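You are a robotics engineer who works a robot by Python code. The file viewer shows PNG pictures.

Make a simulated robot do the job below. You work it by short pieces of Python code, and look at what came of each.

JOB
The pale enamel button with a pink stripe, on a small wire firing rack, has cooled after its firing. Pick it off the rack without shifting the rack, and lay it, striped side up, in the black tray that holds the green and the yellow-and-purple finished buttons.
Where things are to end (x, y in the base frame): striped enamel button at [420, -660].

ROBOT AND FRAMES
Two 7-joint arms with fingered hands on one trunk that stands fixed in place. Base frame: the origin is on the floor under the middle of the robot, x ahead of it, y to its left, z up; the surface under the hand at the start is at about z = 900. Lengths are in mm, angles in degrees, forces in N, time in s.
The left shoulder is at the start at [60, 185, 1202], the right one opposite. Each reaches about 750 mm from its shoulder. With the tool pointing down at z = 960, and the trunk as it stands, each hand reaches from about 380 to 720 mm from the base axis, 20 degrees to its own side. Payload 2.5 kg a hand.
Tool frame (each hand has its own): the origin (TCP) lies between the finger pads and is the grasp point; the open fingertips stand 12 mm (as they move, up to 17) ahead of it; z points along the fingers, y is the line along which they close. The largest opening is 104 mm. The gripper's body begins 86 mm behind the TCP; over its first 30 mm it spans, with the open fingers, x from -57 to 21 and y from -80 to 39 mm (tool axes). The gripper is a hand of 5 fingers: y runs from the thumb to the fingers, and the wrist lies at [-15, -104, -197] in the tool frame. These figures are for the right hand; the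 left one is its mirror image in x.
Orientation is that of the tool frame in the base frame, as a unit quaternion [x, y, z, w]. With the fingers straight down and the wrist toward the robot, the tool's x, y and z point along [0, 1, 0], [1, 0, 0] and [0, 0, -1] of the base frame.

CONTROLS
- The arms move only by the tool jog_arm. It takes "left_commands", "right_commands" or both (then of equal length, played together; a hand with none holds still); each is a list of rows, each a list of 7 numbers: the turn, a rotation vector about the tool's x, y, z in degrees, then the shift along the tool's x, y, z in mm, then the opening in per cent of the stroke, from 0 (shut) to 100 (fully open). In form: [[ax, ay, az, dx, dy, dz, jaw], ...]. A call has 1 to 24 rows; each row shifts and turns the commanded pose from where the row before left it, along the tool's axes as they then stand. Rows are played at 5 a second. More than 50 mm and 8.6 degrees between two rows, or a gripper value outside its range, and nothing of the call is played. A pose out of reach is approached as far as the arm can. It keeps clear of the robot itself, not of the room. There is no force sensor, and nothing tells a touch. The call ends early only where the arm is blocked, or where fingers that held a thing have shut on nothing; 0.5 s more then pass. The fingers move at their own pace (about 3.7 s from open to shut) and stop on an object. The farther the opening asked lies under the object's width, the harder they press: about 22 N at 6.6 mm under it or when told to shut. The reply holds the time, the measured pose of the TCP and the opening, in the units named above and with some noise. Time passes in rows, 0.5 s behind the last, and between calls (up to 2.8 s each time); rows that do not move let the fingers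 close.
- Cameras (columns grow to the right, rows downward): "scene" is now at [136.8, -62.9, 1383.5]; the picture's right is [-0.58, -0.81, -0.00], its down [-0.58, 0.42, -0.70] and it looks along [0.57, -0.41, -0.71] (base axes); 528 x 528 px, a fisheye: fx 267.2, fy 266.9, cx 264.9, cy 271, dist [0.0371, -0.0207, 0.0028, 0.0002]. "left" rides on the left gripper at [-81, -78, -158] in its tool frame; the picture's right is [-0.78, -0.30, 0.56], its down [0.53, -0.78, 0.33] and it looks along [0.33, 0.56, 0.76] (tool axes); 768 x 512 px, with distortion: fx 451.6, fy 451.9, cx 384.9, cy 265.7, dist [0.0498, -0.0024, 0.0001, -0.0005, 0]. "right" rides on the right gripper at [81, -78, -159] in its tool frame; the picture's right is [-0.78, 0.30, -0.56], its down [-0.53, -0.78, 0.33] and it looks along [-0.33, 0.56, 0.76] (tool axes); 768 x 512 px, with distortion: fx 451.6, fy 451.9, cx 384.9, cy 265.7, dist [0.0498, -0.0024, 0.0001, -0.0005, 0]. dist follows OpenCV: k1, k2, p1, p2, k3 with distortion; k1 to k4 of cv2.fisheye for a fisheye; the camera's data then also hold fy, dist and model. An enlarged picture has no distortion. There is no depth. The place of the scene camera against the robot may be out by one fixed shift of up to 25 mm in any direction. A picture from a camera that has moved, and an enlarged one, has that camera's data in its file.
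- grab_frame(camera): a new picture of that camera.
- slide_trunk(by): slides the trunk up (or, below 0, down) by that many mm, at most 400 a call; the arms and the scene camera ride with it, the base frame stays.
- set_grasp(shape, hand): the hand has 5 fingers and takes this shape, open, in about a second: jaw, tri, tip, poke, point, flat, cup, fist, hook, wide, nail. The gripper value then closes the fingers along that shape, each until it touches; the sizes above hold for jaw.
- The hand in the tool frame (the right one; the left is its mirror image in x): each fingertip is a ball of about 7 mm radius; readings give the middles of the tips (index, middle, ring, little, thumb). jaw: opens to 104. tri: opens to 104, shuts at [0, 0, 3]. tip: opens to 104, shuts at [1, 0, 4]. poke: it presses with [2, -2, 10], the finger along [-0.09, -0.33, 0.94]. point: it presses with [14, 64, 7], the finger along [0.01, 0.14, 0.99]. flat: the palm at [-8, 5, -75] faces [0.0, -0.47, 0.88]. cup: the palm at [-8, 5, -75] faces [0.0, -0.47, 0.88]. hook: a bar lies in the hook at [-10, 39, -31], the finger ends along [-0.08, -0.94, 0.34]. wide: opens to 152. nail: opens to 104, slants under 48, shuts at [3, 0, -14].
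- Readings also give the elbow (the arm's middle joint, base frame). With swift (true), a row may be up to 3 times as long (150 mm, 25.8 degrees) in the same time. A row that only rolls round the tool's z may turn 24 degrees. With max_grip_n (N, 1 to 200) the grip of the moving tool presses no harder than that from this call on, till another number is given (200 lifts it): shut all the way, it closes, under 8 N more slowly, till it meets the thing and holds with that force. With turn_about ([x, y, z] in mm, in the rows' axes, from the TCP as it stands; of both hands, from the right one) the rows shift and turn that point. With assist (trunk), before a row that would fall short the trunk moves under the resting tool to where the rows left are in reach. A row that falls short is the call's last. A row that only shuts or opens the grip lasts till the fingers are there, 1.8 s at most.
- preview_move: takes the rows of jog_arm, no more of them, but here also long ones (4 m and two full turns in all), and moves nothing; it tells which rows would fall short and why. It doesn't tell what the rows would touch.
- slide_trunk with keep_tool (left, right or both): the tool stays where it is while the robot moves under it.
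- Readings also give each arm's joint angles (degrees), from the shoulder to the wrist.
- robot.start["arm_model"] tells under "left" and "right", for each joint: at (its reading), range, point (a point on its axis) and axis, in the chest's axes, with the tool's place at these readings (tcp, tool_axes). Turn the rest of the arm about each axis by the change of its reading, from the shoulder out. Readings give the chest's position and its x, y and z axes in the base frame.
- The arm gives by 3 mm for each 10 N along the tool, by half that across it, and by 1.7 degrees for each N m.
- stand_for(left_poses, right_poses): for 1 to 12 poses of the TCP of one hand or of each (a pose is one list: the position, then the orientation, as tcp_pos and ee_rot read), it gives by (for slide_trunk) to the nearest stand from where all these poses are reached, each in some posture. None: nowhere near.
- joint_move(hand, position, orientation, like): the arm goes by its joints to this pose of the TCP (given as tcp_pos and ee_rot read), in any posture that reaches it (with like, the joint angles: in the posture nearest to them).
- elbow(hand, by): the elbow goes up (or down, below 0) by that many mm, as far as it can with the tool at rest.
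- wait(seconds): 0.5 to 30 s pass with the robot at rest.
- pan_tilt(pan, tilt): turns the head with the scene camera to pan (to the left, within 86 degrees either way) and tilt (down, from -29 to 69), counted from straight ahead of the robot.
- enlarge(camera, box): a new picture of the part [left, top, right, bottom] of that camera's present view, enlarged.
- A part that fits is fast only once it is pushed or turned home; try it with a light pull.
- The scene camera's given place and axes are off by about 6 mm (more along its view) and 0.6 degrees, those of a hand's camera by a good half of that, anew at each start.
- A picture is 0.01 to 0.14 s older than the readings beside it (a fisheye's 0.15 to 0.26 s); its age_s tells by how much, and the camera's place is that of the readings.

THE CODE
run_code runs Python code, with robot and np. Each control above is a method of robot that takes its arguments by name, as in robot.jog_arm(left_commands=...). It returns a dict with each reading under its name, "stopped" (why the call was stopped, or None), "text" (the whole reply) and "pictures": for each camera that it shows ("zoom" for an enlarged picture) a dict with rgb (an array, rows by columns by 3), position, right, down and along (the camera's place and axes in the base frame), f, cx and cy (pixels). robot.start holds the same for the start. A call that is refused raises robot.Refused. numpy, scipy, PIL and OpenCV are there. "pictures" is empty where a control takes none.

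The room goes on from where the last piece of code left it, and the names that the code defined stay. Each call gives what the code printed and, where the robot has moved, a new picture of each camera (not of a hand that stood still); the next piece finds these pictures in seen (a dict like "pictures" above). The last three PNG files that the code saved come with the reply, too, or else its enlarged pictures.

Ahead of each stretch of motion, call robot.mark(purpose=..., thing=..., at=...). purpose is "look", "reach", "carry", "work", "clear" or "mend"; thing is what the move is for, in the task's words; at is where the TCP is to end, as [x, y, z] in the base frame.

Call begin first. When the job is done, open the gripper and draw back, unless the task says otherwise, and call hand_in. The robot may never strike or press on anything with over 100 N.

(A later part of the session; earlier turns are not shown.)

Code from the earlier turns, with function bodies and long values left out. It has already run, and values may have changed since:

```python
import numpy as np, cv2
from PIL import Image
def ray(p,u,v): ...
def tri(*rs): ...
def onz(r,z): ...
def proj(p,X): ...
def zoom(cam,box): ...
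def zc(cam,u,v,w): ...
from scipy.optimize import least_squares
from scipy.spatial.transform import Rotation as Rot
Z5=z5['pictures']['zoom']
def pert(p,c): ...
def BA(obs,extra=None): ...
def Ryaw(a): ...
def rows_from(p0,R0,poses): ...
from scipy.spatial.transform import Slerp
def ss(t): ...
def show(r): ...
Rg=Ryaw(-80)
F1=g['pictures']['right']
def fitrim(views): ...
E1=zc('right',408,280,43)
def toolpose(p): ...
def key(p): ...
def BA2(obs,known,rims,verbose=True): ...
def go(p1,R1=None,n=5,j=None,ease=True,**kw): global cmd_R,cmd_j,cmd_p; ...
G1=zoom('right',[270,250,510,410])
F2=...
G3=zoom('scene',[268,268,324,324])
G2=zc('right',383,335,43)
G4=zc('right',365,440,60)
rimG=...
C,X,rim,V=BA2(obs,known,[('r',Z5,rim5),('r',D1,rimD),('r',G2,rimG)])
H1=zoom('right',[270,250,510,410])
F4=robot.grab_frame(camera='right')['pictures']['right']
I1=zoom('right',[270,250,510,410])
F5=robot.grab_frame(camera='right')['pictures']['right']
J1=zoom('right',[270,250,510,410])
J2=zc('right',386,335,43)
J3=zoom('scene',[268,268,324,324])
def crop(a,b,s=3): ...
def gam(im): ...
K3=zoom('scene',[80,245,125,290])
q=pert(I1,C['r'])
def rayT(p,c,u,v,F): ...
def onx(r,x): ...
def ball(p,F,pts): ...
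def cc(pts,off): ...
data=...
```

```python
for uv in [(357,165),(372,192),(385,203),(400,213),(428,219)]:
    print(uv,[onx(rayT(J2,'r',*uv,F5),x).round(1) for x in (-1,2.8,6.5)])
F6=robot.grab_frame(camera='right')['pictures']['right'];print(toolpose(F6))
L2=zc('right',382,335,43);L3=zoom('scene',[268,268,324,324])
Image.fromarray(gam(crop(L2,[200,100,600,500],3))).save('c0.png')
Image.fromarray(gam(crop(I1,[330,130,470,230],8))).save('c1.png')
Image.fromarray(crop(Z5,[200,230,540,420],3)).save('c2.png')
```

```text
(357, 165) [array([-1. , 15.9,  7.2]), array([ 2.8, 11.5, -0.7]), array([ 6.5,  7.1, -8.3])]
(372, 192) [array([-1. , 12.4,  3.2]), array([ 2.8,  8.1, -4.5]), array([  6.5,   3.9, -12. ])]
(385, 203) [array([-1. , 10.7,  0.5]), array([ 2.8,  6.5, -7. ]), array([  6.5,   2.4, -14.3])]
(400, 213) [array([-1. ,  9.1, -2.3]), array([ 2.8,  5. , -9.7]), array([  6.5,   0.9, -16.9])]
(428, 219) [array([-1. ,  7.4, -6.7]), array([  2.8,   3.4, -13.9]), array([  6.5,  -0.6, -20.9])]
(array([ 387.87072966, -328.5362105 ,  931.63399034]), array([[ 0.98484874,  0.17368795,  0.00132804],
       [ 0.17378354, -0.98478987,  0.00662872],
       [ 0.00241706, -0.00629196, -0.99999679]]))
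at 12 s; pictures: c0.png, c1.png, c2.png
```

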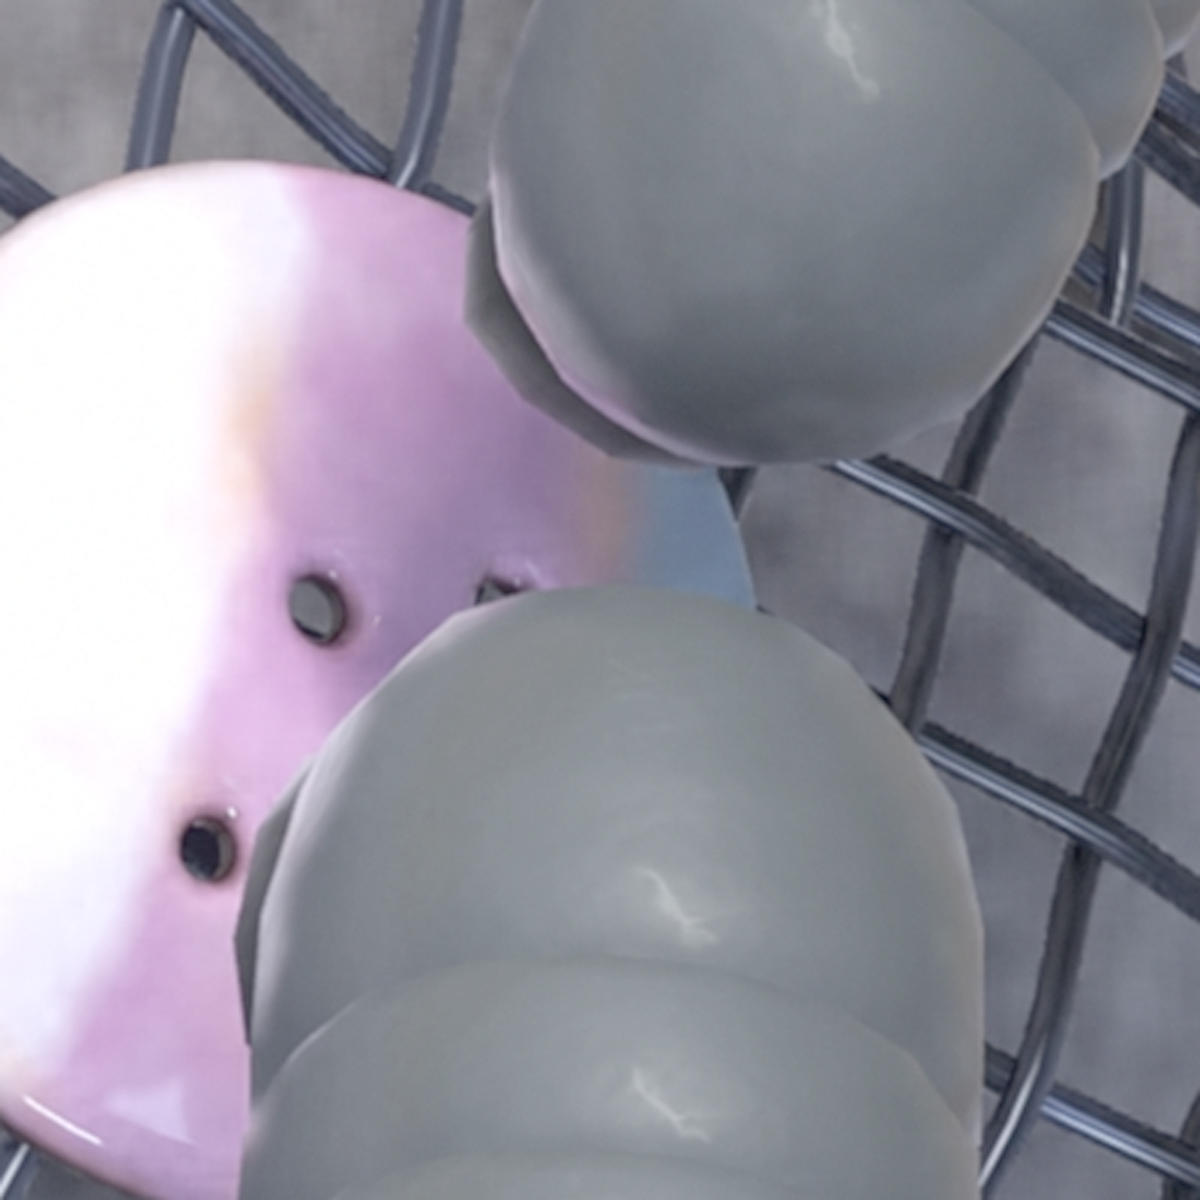

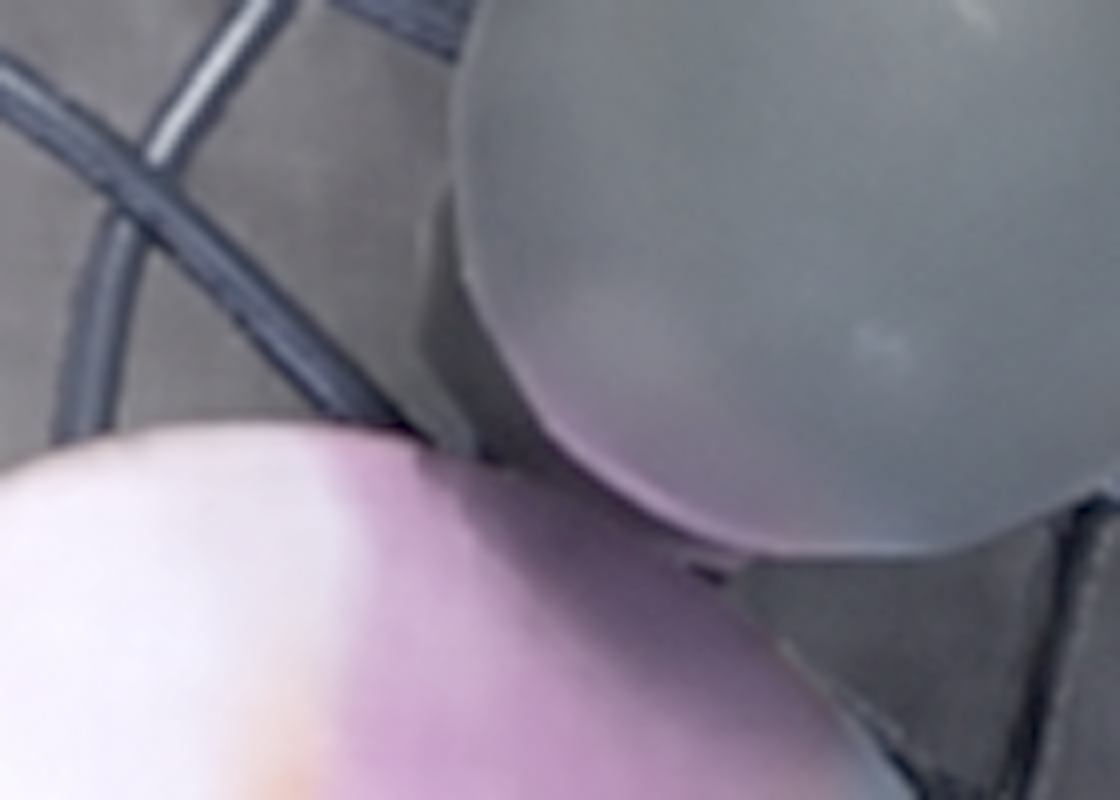

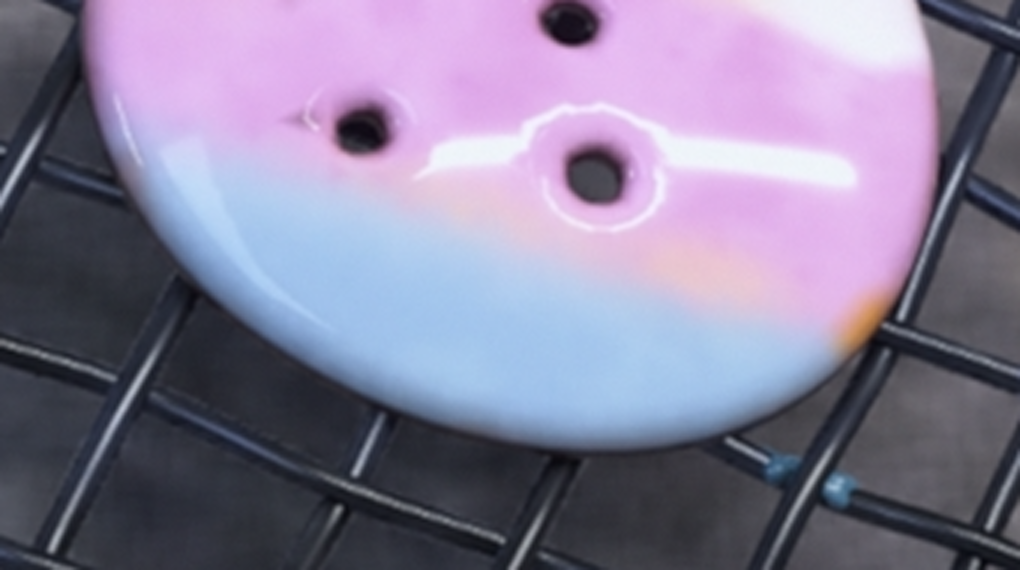

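```python
tp,tR=toolpose(F6);tR=Rot.from_matrix(tR).as_matrix()
btn=np.array([388.96,-329.23])
Rt=Rg@Rot.from_euler('x',-2.7,degrees=True).as_matrix()
mid=np.array([2.0,-0.4,-6.5])
tgt=np.r_[btn,921.5+6.5]-Rt@mid;print(tgt)
robot.mark(purpose='mend',thing='striped enamel button',at=[float(x) for x in tgt.round(1)])
sl=Slerp([0,1],Rot.from_matrix([tR,Rt]))
fr=[.04,.12,.25,.4,.58,.78,.93,1]
poses=[(tp+(tgt-tp)*s,sl(min(1,s*1.5)).as_matrix(),29.0) for s in fr]
r6=robot.jog_arm(right_commands=rows_from(tp,tR,poses));show(r6)
cmd_p,cmd_R,cmd_j=tgt,Rt,29.0
```

```text
[ 387.11293633 -330.27232234  921.52605839]
stopped None
t 14.0
right_tcp_pos [386.4, -332.0, 923.9]
right_ee_rot [0.996, 0.088, 0.004, 0.024]
right_opening 30.4
right_shape nail
right_fingertips [[1.5, 22.0, -13.8], [-9.2, -3.9, -46.6], [-24.0, -6.7, -54.8], [-36.4, -8.8, -62.2], [2.7, -22.4, -14.8]]
right_joint angles [74.0, 63.6, -90.2, 118.9, 48.3, -109.4, 133.8]
right_elbow [194.5, -418.7, 1164.9]
chest position [4.2, -1.0, 1200.1]
at 14 s; pictures: scene, right
```

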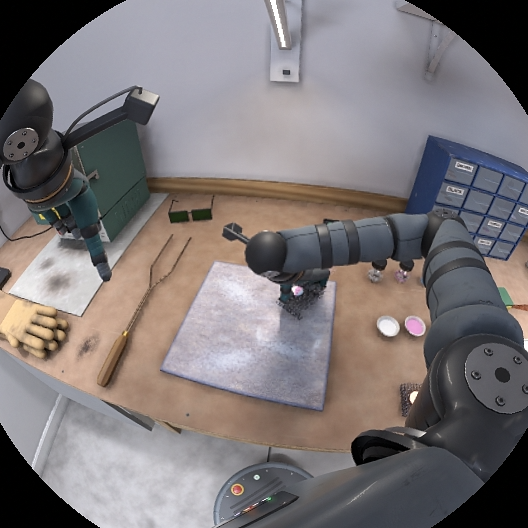

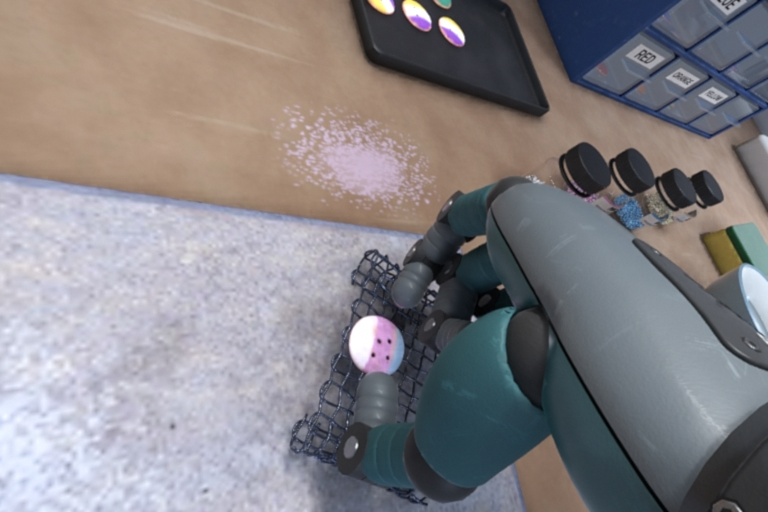

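```python
F7=robot.grab_frame(camera='right')['pictures']['right'];print(toolpose(F7))
M1=zoom('right',[270,250,510,410]);M3=zoom('scene',[268,268,324,324])
Image.fromarray(gam(crop(M1,[220,30,540,510],2))).save('c0.png');Image.fromarray(M3['rgb']).save('c1.png')
```

```text
(array([ 387.01537028, -331.3495778 ,  923.08112193]), array([[ 0.98450742,  0.17514864,  0.01011148],
       [ 0.17547926, -0.9834164 , -0.04525843],
       [ 0.0019683 ,  0.04633642, -0.99888785]]))
at 14 s; pictures: c0.png, c1.png
```

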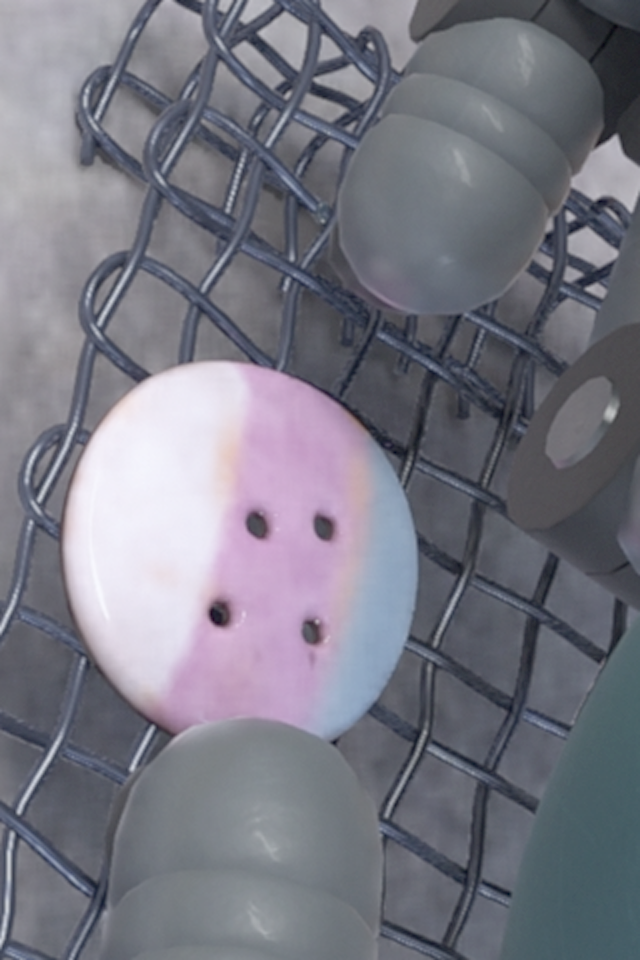

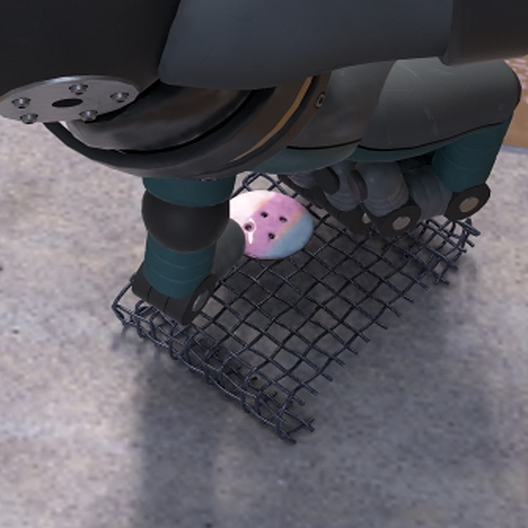

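```python
q=pert(M1,C['r']);dd=[]
for n,uv in zip(('h1','h2','h3','h4'),cc([(219,613),(257,524),(312,631),(324,527)],0)):
    dd.append(onz(ray(q,*uv),X[n][2])-X[n]);print(n,dd[-1].round(2))
bc=rim[:3]+np.mean(dd,0);tp,tR=toolpose(F7);print(bc,'in tool',tR.T@(bc-tp))
for nm,pts in (('index',cc([(337,215),(348,258),(380,297),(437,314),(495,299),(537,255)],0)),('thumb',cc([(113,860),(127,800),(165,748),(205,724),(250,717),(310,733),(358,778),(381,850)],0))):
    r,s=ball(M1,F7,pts);c=onx(r,1.9);print(nm,c.round(1),(s*np.linalg.norm(c-r[0])).round(2),'rel. button (level axes)',(Rg.T@(tp+tR@c-bc)).round(1))
```

```text
h1 [-0.66 -1.59  0.  ]
h2 [-0.9  -1.71  0.  ]
h3 [-0.89 -1.5   0.  ]
h4 [-1.04 -1.58  0.  ]
[ 387.55342392 -330.81887326  924.33933092] in tool [ 0.62532197 -0.36936328 -1.275388  ]
index [  1.9  22.1 -14.3] 6.96 rel. button (level axes) [  1.3  21.8 -14. ]
thumb [  1.9 -24.  -16.3] 7.62 rel. button (level axes) [  1.2 -24.3 -13.9]
at 14 s; pictures: none, as the robot has not moved
```

```python
t2=cmd_p+Rg@np.array([-1.2,0.3,7.3])
robot.mark(purpose='mend',thing='striped enamel button',at=[386,-331.5,918])
r7=go(t2,n=3)
r8=robot.jog_arm(right_commands=[[0,0,0,0,0,0,0],[0,0,0,0,0,0,0]],max_grip_n=5);cmd_j=0;show(r8)
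F8=robot.grab_frame(camera='right')['pictures']['right'];print(toolpose(F8))
N1=zoom('right',[270,250,510,410]);N2=zc('right',386,335,43);N3=zoom('scene',[268,268,324,324])
```

```text
stopped None
t 15.0
right_tcp_pos [383.9, -331.1, 919.7]
right_ee_rot [0.996, 0.088, 0.005, 0.023]
right_opening 30.8
right_shape nail
right_fingertips [[1.5, 22.0, -13.8], [-9.2, -3.9, -46.6], [-24.0, -6.7, -54.8], [-36.4, -8.8, -62.2], [2.2, -22.2, -15.8]]
right_joint angles [73.2, 63.7, -90.4, 118.9, 47.7, -108.7, 134.2]
right_elbow [188.2, -417.3, 1162.6]
chest position [4.0, -1.0, 1200.9]
stopped None
t 17.5
right_tcp_pos [385.0, -332.2, 919.0]
right_ee_rot [0.996, 0.087, 0.005, 0.025]
right_opening 19.1
right_shape nail
right_fingertips [[3.5, 16.4, -14.4], [-9.1, -3.1, -54.0], [-24.9, -7.2, -62.3], [-36.2, -7.8, -67.1], [2.7, -14.1, -17.6]]
right_joint angles [73.1, 63.8, -90.4, 118.9, 47.5, -108.7, 134.2]
right_elbow [189.0, -420.5, 1161.4]
chest position [3.8, -1.3, 1200.8]
(array([ 386.53250261, -332.20413803,  917.07205681]), array([[ 0.98501326,  0.17214204,  0.01320442],
       [ 0.17269568, -0.98400606, -0.04420309],
       [ 0.00520266,  0.04587534, -0.99897208]]))
at 17 s; pictures: scene, right, 072_zoom.png, 073_zoom.png, 074_zoom.png
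```

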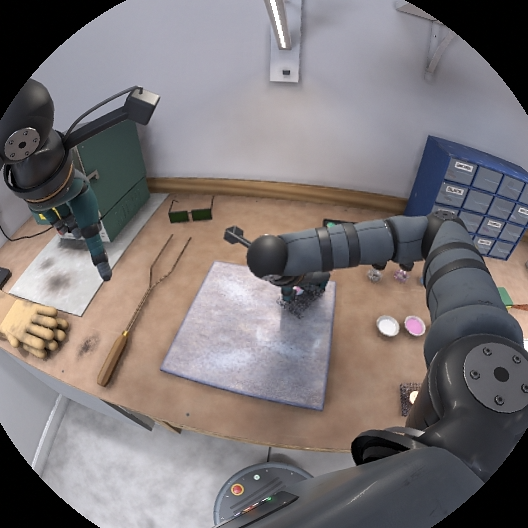

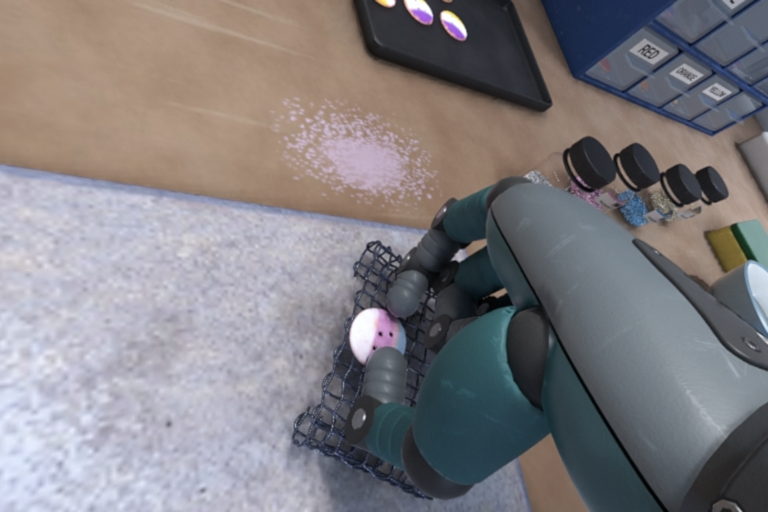

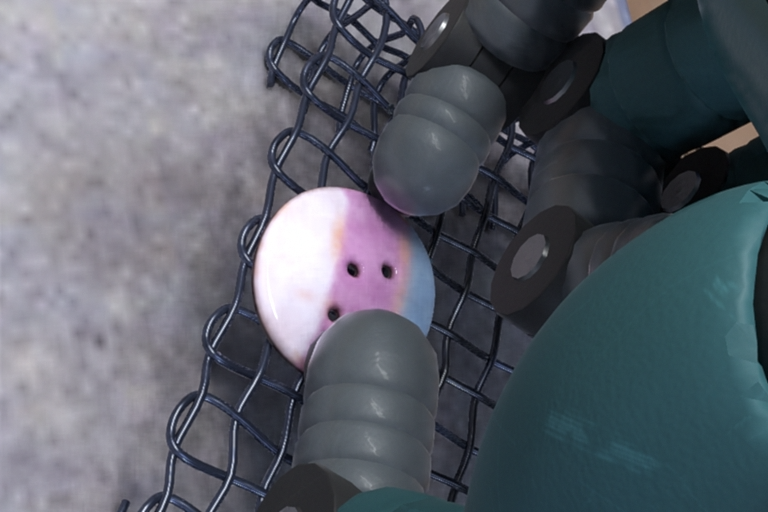

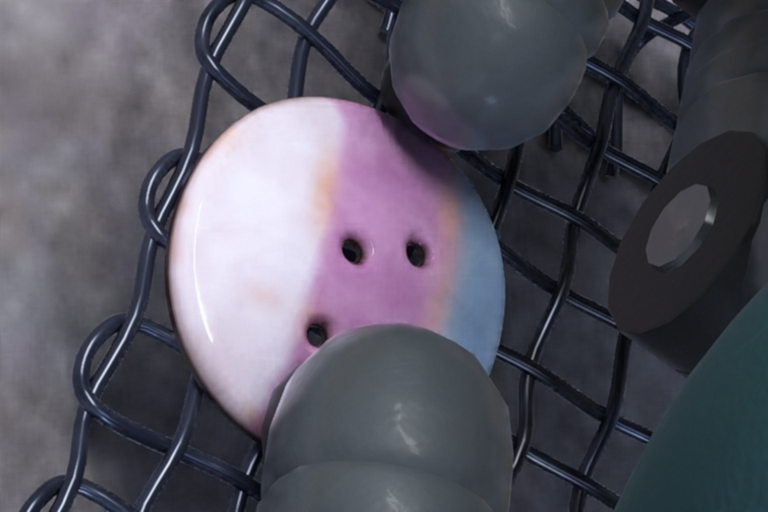

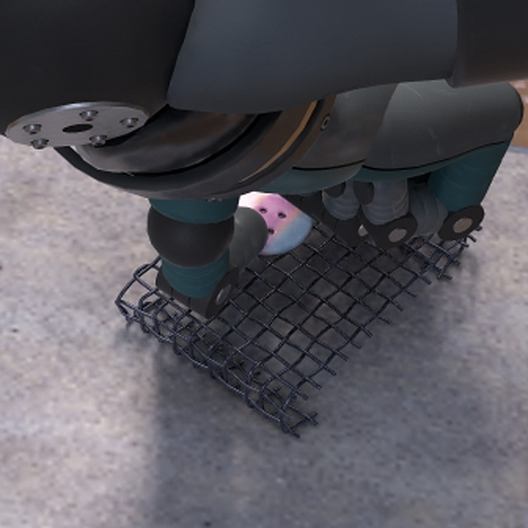

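```python
def pose_btn(p,F,holes,rimpts):
    hl={n:Rg.T@(X[n]-rim[:3]) for n in ('h1','h2','h3','h4')}
    rs={n:rayT(p,'r',*uv,F) for n,uv in holes.items()};rr=[rayT(p,'r',*uv,F) for uv in rimpts]
    def res(x):
        R=Rot.from_rotvec(x[3:],degrees=True).as_matrix();r=[]
        for n,(o,d) in rs.items(): r+=list(np.cross(x[:3]+R@hl[n]-o,d)/.08)
        for o,d in rr:
            r.append((np.linalg.norm(onz((R.T@(o-x[:3]),R.T@d),0))-13.58)/.15)
        return np.array(r)
    s=least_squares(res,[2,0,-6,0,0,0]);print('button in tool',s.x.round(1),np.sqrt(np.diag(np.linalg.inv(s.jac.T@s.jac))).round(1),round(s.cost,1));return s.x
pose_btn(G2,F2,{'h1':(333,366),'h2':(367.5,281.5),'h3':(418.5,379),'h4':(430.5,281)},rimG)
pose_btn(N2,F8,{'h1':(317,335),'h2':(352,251),'h4':(416,253.5)},[(167,265),(178,198),(228,128),(315,96),(385,113),(470,180),(496,232),(505,290),(494,362),(258,437),(200,383)])
for nm,pts in (('index',[(388,55),(398,100),(425,135),(480,151),(540,134),(580,85)]),('thumb',[(267,440),(280,395),(315,352),(355,329),(400,324),(460,345),(497,387),(511,450)])):
    r,s=ball(N2,F8,pts);c=onx(r,2.6);print(nm,c.round(1),(s*np.linalg.norm(c-r[0])).round(2))
print('rack',onz(ray(pert(N3,C['s']),299,436),905)-onz(ray(pert(G3,C['s']),302,432),905))
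Image.fromarray(gam(crop(N2,[200,60,560,500],2.5))).save('c0.png');Image.fromarray(gam(crop(N3,[190,160,350,320],5))).save('c1.png')
```

```text
button in tool [-1.   2.1  1.4 -4.2 -2.9 -0.9] [0.4 0.4 0.7 0.6 0.7 0.5] 26.7
button in tool [ 2.4  1.3 -4.1 -0.3 -3.4  0.9] [0.5 0.5 0.9 0.7 0.6 0.6] 25.8
index [  2.6  17.1 -13.9] 6.94
thumb [  2.6 -14.5 -18.3] 7.67
rack [-0.92436371  1.4008695   0.        ]
at 17 s; pictures: c0.png, c1.png
```

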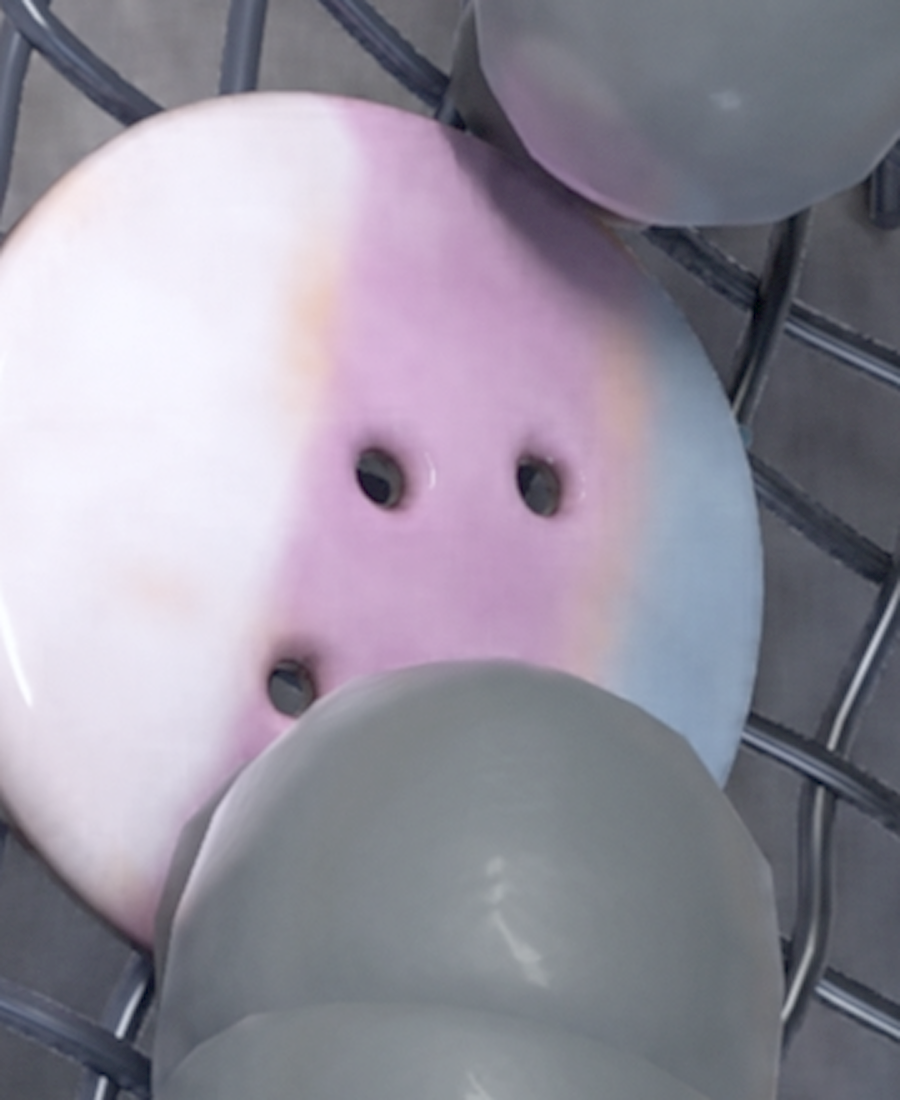

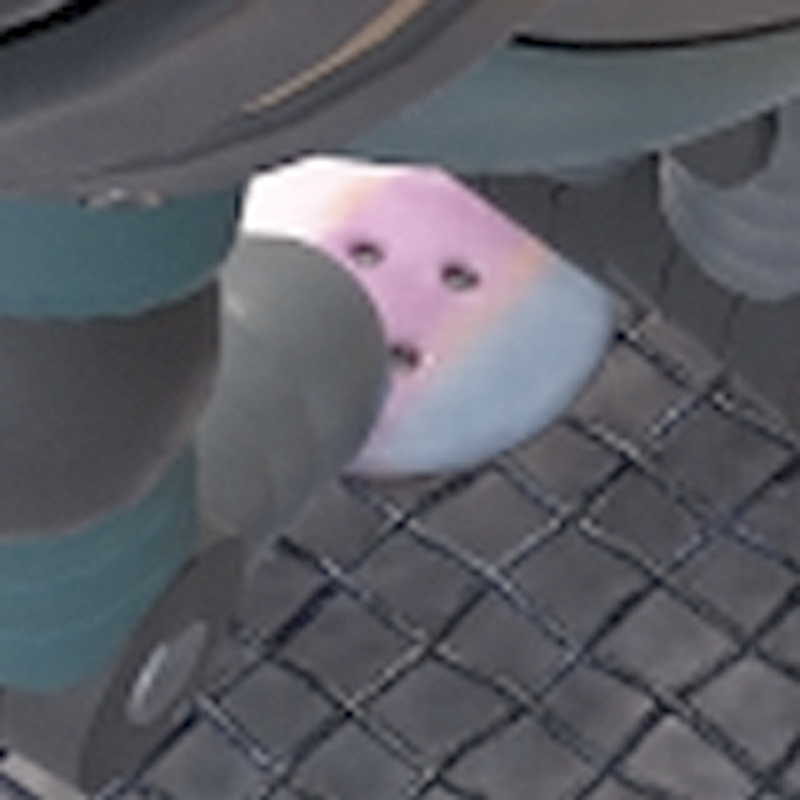

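```python
F9=robot.grab_frame(camera='right')['pictures']['right']
O1=zc('right',378,398,55);O2=zc('right',425,258,62)
Image.fromarray(gam(np.vstack([O1['rgb'],O2['rgb']]))).save('c0.png')
O3=zoom('scene',[266,272,311,317])
Image.fromarray(gam(crop(O3,[130,170,410,400],4))).save('c1.png')
O4=zc('left',345,255,43)
Image.fromarray(gam(np.vstack([crop(K3,[220,290,412,418],4),O4['rgb']]))).save('c2.png')
```

```text
at 17 s; pictures: c0.png, c1.png, c2.png
```

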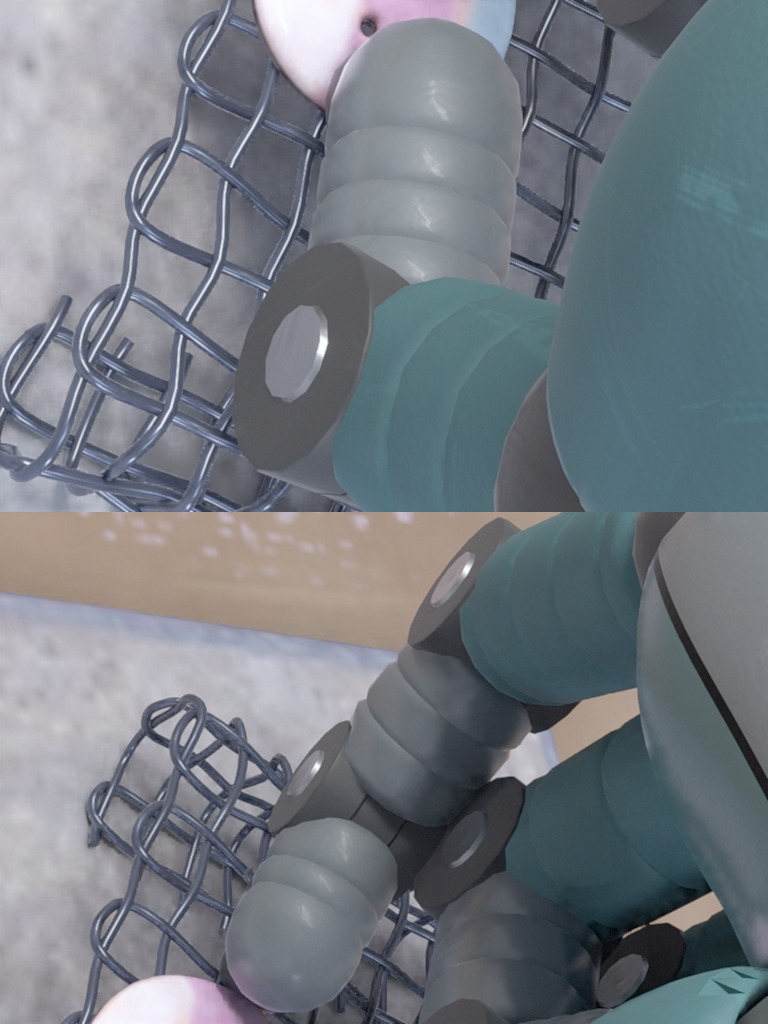

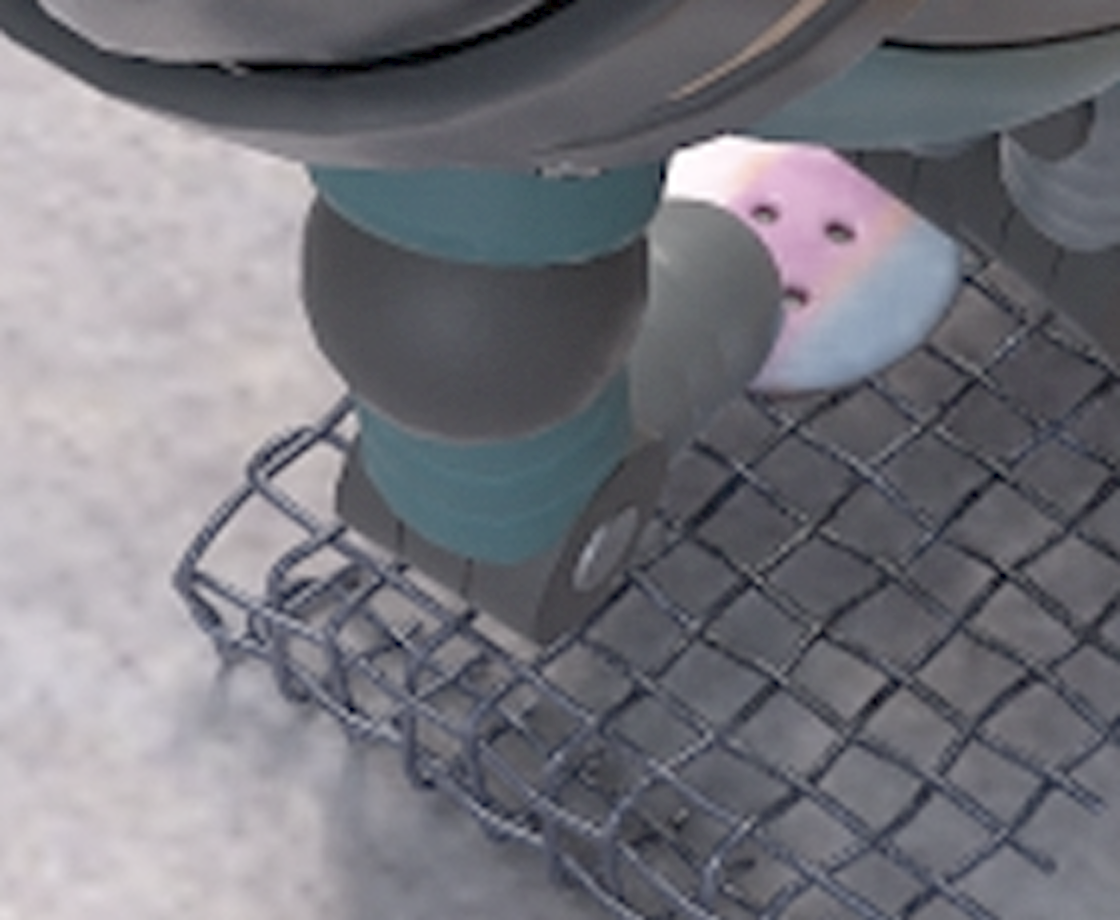

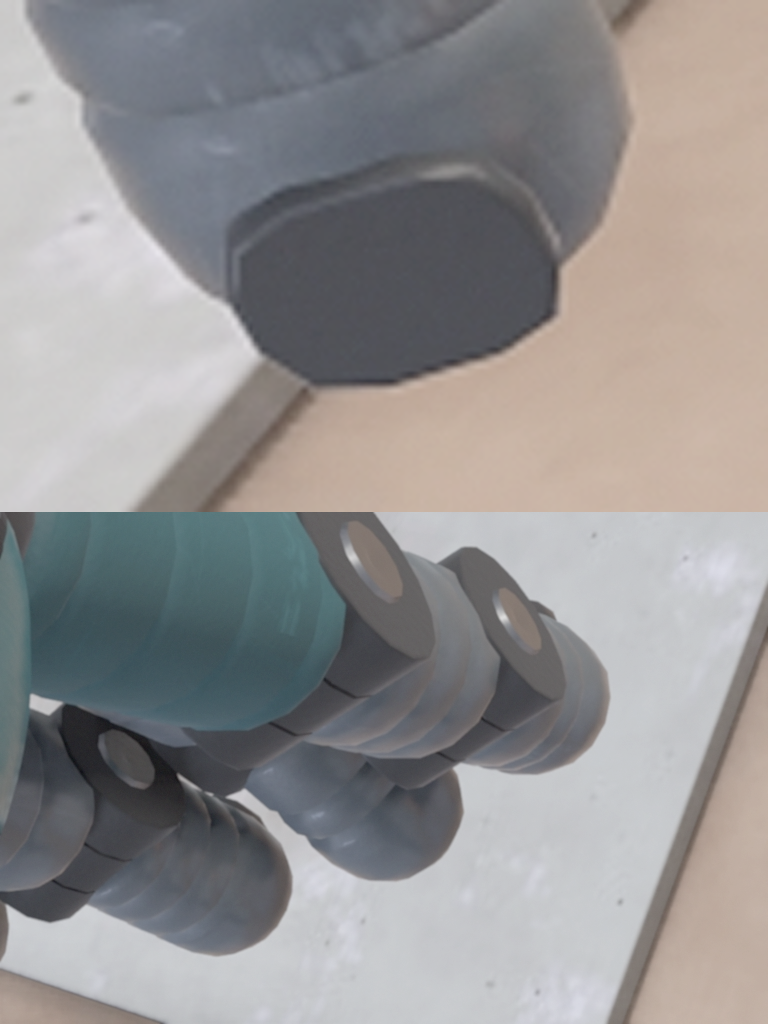

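```python
def o3(u,v): return (u/4+130-.375,v/4+170-.375)
def W(p,c,u,v): return ray(pert(p,C[c]),u,v)
def ballW(p,c,pts,rad=None):
    ds=np.array([W(p,c,u,v)[1] for u,v in pts]);a=np.linalg.lstsq(ds,np.ones(len(ds)),rcond=None)[0];n=np.linalg.norm(a)
    a=a/n
    if rad:
        a=least_squares(lambda x:np.r_[np.linalg.norm(np.cross(ds,x/np.linalg.norm(x)),axis=1)-rad,np.linalg.norm(x)-1],a).x
    return W(p,c,0,0)[0],a/np.linalg.norm(a)
tp,tR=toolpose(F8)
def lv(Y): return (Rg.T@(Y-np.r_[tp[:2],0])*[1,1,-1]).round(1)
for n,a,b in (('h2',(352,251),o3(765,213)),('h4',(416,253.5),o3(839,231))):
    Y,e=tri(W(N2,'r',*a),W(O3,'s',*b));print(n,lv(Y),np.round(e,2),'was z',X[n][2].round(1))
rb=ballW(N2,'r',[(267,440),(280,395),(315,352),(355,329),(400,324),(460,345),(497,387),(511,450)])
dist=np.linalg.norm(np.array([386,-318,934])-pert(O3,C['s'])['position'])
sb=ballW(O3,'s',[o3(*p) for p in [(665,198),(700,201),(735,214),(768,248),(783,295),(774,345)]],7.7/dist)
Y,e=tri(rb,sb);print('thumb ball',lv(Y),e)
r_=W(O1,'r',294,353);s_=W(O3,'s',*o3(609,550))
for w in (17,18,19,20):
    Y,e=tri((r_[0]-Rg[:,0]*w/2,r_[1]),(s_[0]+Rg[:,0]*w/2,s_[1]));print(w,'knuckle',lv(Y),np.round(e,2))
for z in (923.5,924.5,925.5,926.5): print(z,[lv(onz(W(N2,'r',*uv),z)) for uv in [(286,376),(273,390),(264,420)]])
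```

```text
h2 [  5.3   0.1 927. ] [0.17 0.17] was z 926.9
h4 [  0.5   2.7 926.8] [0.15 0.15] was z 926.6
thumb ball [  1.7 -14.8 933. ] [np.float64(0.35240484473122147), np.float64(0.3524048447312096)]
17 knuckle [ -1.3 -36.8 934.5] [0.36 0.36]
18 knuckle [ -1.3 -37.3 935.5] [0.23 0.23]
19 knuckle [ -1.2 -37.7 936.4] [0.09 0.09]
20 knuckle [ -1.2 -38.2 937.4] [0.05 0.05]
923.5 [array([  5.5,  -8.9, 923.5]), array([  6.1, -10.2, 923.5]), array([  6. , -12.5, 923.5])]
924.5 [array([  6. ,  -9.4, 924.5]), array([  6.6, -10.7, 924.5]), array([  6.5, -12.9, 924.5])]
925.5 [array([  6.5,  -9.9, 925.5]), array([  7.1, -11.3, 925.5]), array([  7. , -13.4, 925.5])]
926.5 [array([  7. , -10.4, 926.5]), array([  7.5, -11.8, 926.5]), array([  7.5, -13.9, 926.5])]
at 17 s; pictures: none, as the robot has not moved
```

```python
K4=zoom('scene',[80,245,125,290])
Image.fromarray(crop(K4,[120,110,420,410],4)).save('c0.png')
K5=zoom('left',[366,426,495,512]);Image.fromarray(gam(K5['rgb'])).save('c1.png')
print({a:b for a,b in K4.items() if a!='rgb'})
```

```text
{'position': array([ 137.6,  -61.9, 1382.8]), 'right': array([-0.5847, -0.8112,  0.0008]), 'down': array([-0.5784,  0.4162, -0.7016]), 'along': array([ 0.5688, -0.4107, -0.7126]), 'f': 1969.7, 'cx': 1630.9, 'cy': 294.4, 'age_s': 0.174}
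at 17 s; pictures: c0.png, c1.png
```

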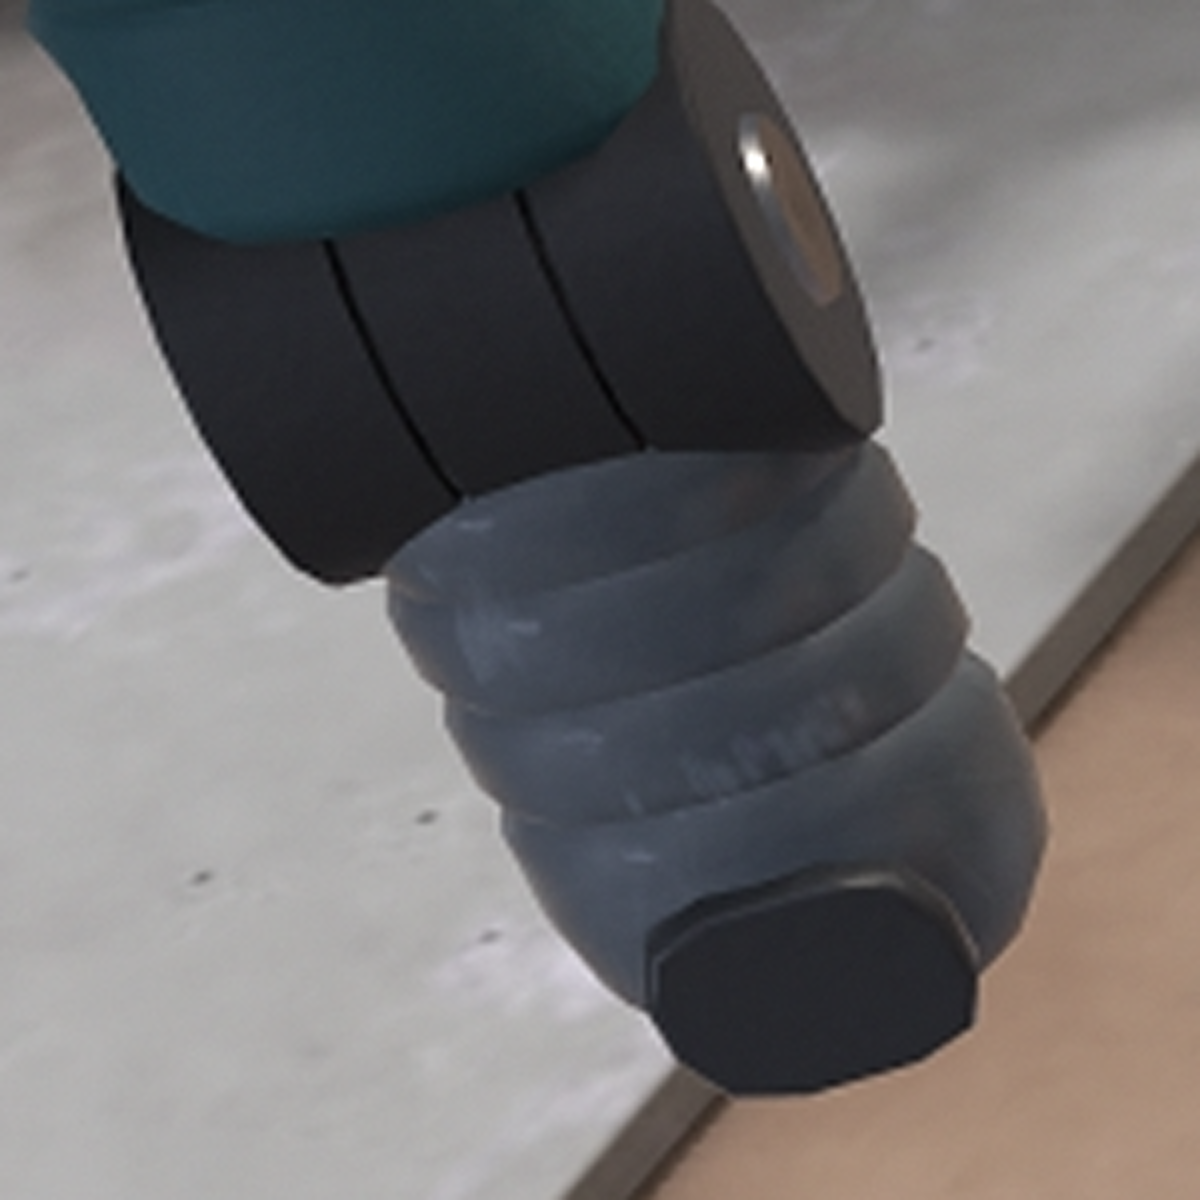

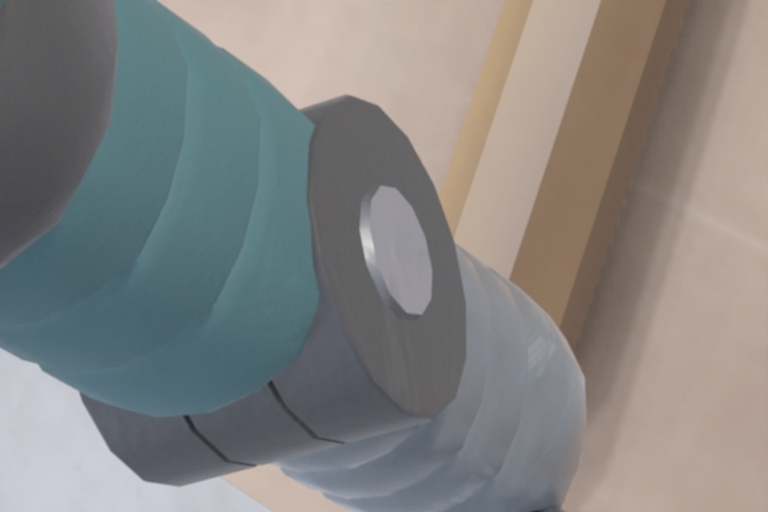

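```python
def k4(u,v): return W(K4,'s',u/4+120-.375,v/4+110-.375)
def k4p(u,v): return (u/4+120-.375,v/4+110-.375)
bp=[(505,830),(545,915),(605,985),(645,1010),(985,968),(1020,935),(1047,835),(1030,745)]
ds=np.array([k4(*p)[1] for p in bp]);a=np.linalg.lstsq(ds,np.ones(len(ds)),rcond=None)[0];n=np.linalg.norm(a);sr=np.sqrt(1-1/n**2);o=k4(0,0)[0]
Bl=np.array([460-58.5,-19+.7,1160.5-2.5]);D=np.linalg.norm(Bl-o);Bc=o+a/n*D;print('ball r',sr*D,Bc,Bl)
face=[(668,5),(690,120),(735,240),(790,350),(840,420),(868,436),(884,405),(868,300),(825,185),(775,80),(720,0)]
face2=[(347,95),(380,108),(430,185),(460,265),(466,335),(458,390),(430,418),(408,415),(365,370),(320,285),(308,190),(315,125)]
def res(x):
    c=x[:3];h=x[3:6]/np.linalg.norm(x[3:6]);w=x[6];R=x[7];r=[np.linalg.norm(x[3:6])-1]
    for sgn,rs in ((1,[k4(*p) for p in face]),):
        for o,d in rs:
            cc_=c+sgn*h*w;Y=o+d*((cc_-o)@h)/(d@h);r.append((np.linalg.norm(Y-cc_)-R)/.15)
    for off,pts in ((-1,[(118,190),(150,320),(205,430),(290,560)]),(-1/3,[(328,245),(380,385),(460,495)]),(1/3,[(520,192),(570,330),(648,450)])):
        for p in pts:
            o,d=k4(*p);cc_=c+off*h*w;Y=o+d*((cc_-o)@h)/(d@h);r.append((np.linalg.norm(Y-cc_)-R)/.4)
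    r+=[(np.linalg.norm(Bc-c)-23.3)/.1,(Bc-c)@h/.05]
    return np.array(r)
s=least_squares(res,np.r_[Bc+[-3,0,23],0,-1,0,8.7,8]);x=s.x;print(s.cost,x.round(2))
h=x[3:6]/np.linalg.norm(x[3:6]);ax=(Bc-x[:3])/np.linalg.norm(Bc-x[:3]);dn=np.cross(h,ax)
if dn@(o-Bc)<0: dn=-dn
print('axis',ax,'dorsal',dn,'view',[(a/n)@v for v in (h,ax,dn)])
def nl(p,lat):
    o,d=k4(*p);Y=o+d*((Bc+h*lat-o)@h)/(d@h)-Bc;return np.round([Y@h,Y@ax,Y@dn],2)
print('base mid',nl((775,905),0),nl((765,883),0),'tip mid',nl((860,1082),0))
for pl,pr in (((655,1005),(972,955)),((745,1096),(925,1060)),((680,1062),(975,1025)),((715,925),(880,885))):
    f=least_squares(lambda w:(nl(pl,-w[0])-nl(pr,w[0]))[1:],[4],diff_step=.05);print(nl(pl,-f.x[0]),nl(pr,f.x[0]))
```

```text
ball r 8.037686789665461 [ 401.20648044  -17.94408705 1157.67391658] [ 401.5  -18.3 1158. ]
388.44888375516837 [ 403.78  -18.33 1180.97   -0.17   -0.99    0.      9.9     7.48]
axis [-0.10982284  0.01662601 -0.99381211] dorsal [-0.97976865  0.16648325  0.11105613] view [np.float64(-0.23709493909766785), np.float64(0.5109121871788278), np.float64(-0.8260229364307963)]
base mid [ 0.   -0.54  6.04] [ 0.   -1.31  5.69] tip mid [0.   6.05 8.43]
[-4.87  1.87  6.32] [4.87 3.1  7.13]
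[-2.79  4.   10.29] [ 2.79  4.49 10.62]
[-4.46  2.94  8.65] [4.46 4.37 9.58]
[-2.62  0.94  3.85] [2.62 1.19 3.97]
at 17 s; pictures: none, as the robot has not moved
```

```python
Rt2=Rg@Rot.from_euler('x',-1.5,degrees=True).as_matrix()
t3=cmd_p+Rg@np.array([1.7,0,-7.0])
robot.mark(purpose='mend',thing='striped enamel button',at=[387.5,-331.5,923.5])
sl=Slerp([0,1],Rot.from_matrix([cmd_R,Rt2]))
poses=[]
for sz,sx,op in ((.45,0,22),(.85,0,22),(1,.3,26),(1,.7,26),(1,1,26)):
    poses.append((cmd_p+Rg@np.array([1.7*sx,0,-7.0*sz]),sl(sx).as_matrix(),op/1.04))
r9=robot.jog_arm(right_commands=rows_from(cmd_p,cmd_R,poses));show(r9)
cmd_p,cmd_R,cmd_j=t3,Rt2,26/1.04
```

```text
stopped None
t 18.9
right_tcp_pos [386.1, -331.3, 923.7]
right_ee_rot [0.996, 0.088, 0.003, 0.017]
right_opening 26.8
right_shape nail
right_fingertips [[3.1, 21.3, -14.4], [-8.8, -5.1, -46.7], [-24.8, -7.1, -54.7], [-36.8, -8.1, -62.6], [1.8, -20.9, -15.0]]
right_joint angles [73.7, 64.2, -89.6, 119.0, 48.8, -108.9, 133.3]
right_elbow [189.0, -418.7, 1162.2]
chest position [4.1, -1.2, 1201.6]
at 19 s; pictures: scene, right
```

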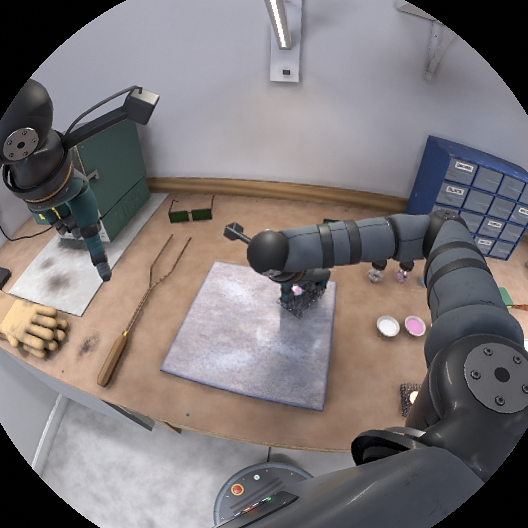

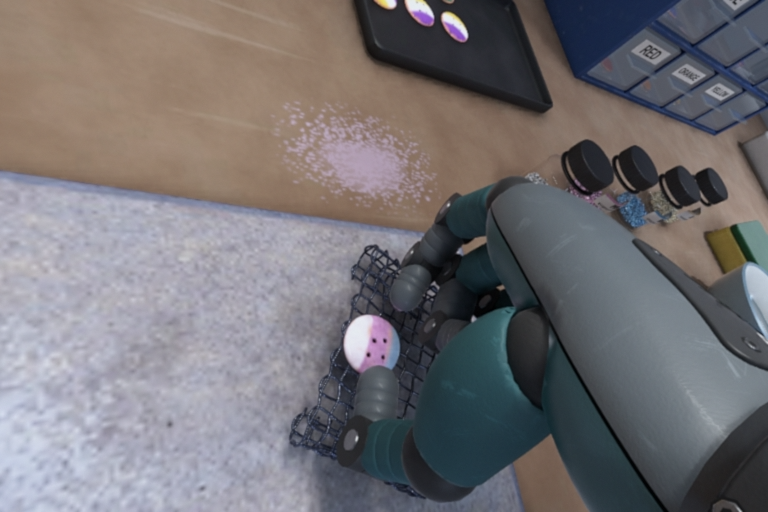

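```python
F10=robot.grab_frame(camera='right')['pictures']['right'];print(toolpose(F10))
P1=zoom('right',[270,250,510,410]);P3=zoom('scene',[268,268,324,324])
Image.fromarray(gam(crop(P1,[220,30,540,510],2))).save('c0.png');Image.fromarray(P3['rgb']).save('c1.png')
```

```text
(array([ 387.22913749, -331.02165377,  923.23783282]), array([[ 0.98433572,  0.17606362,  0.00778257],
       [ 0.17621684, -0.98384599, -0.0319766 ],
       [ 0.00199846,  0.03303173, -0.99948755]]))
at 19 s; pictures: c0.png, c1.png
```

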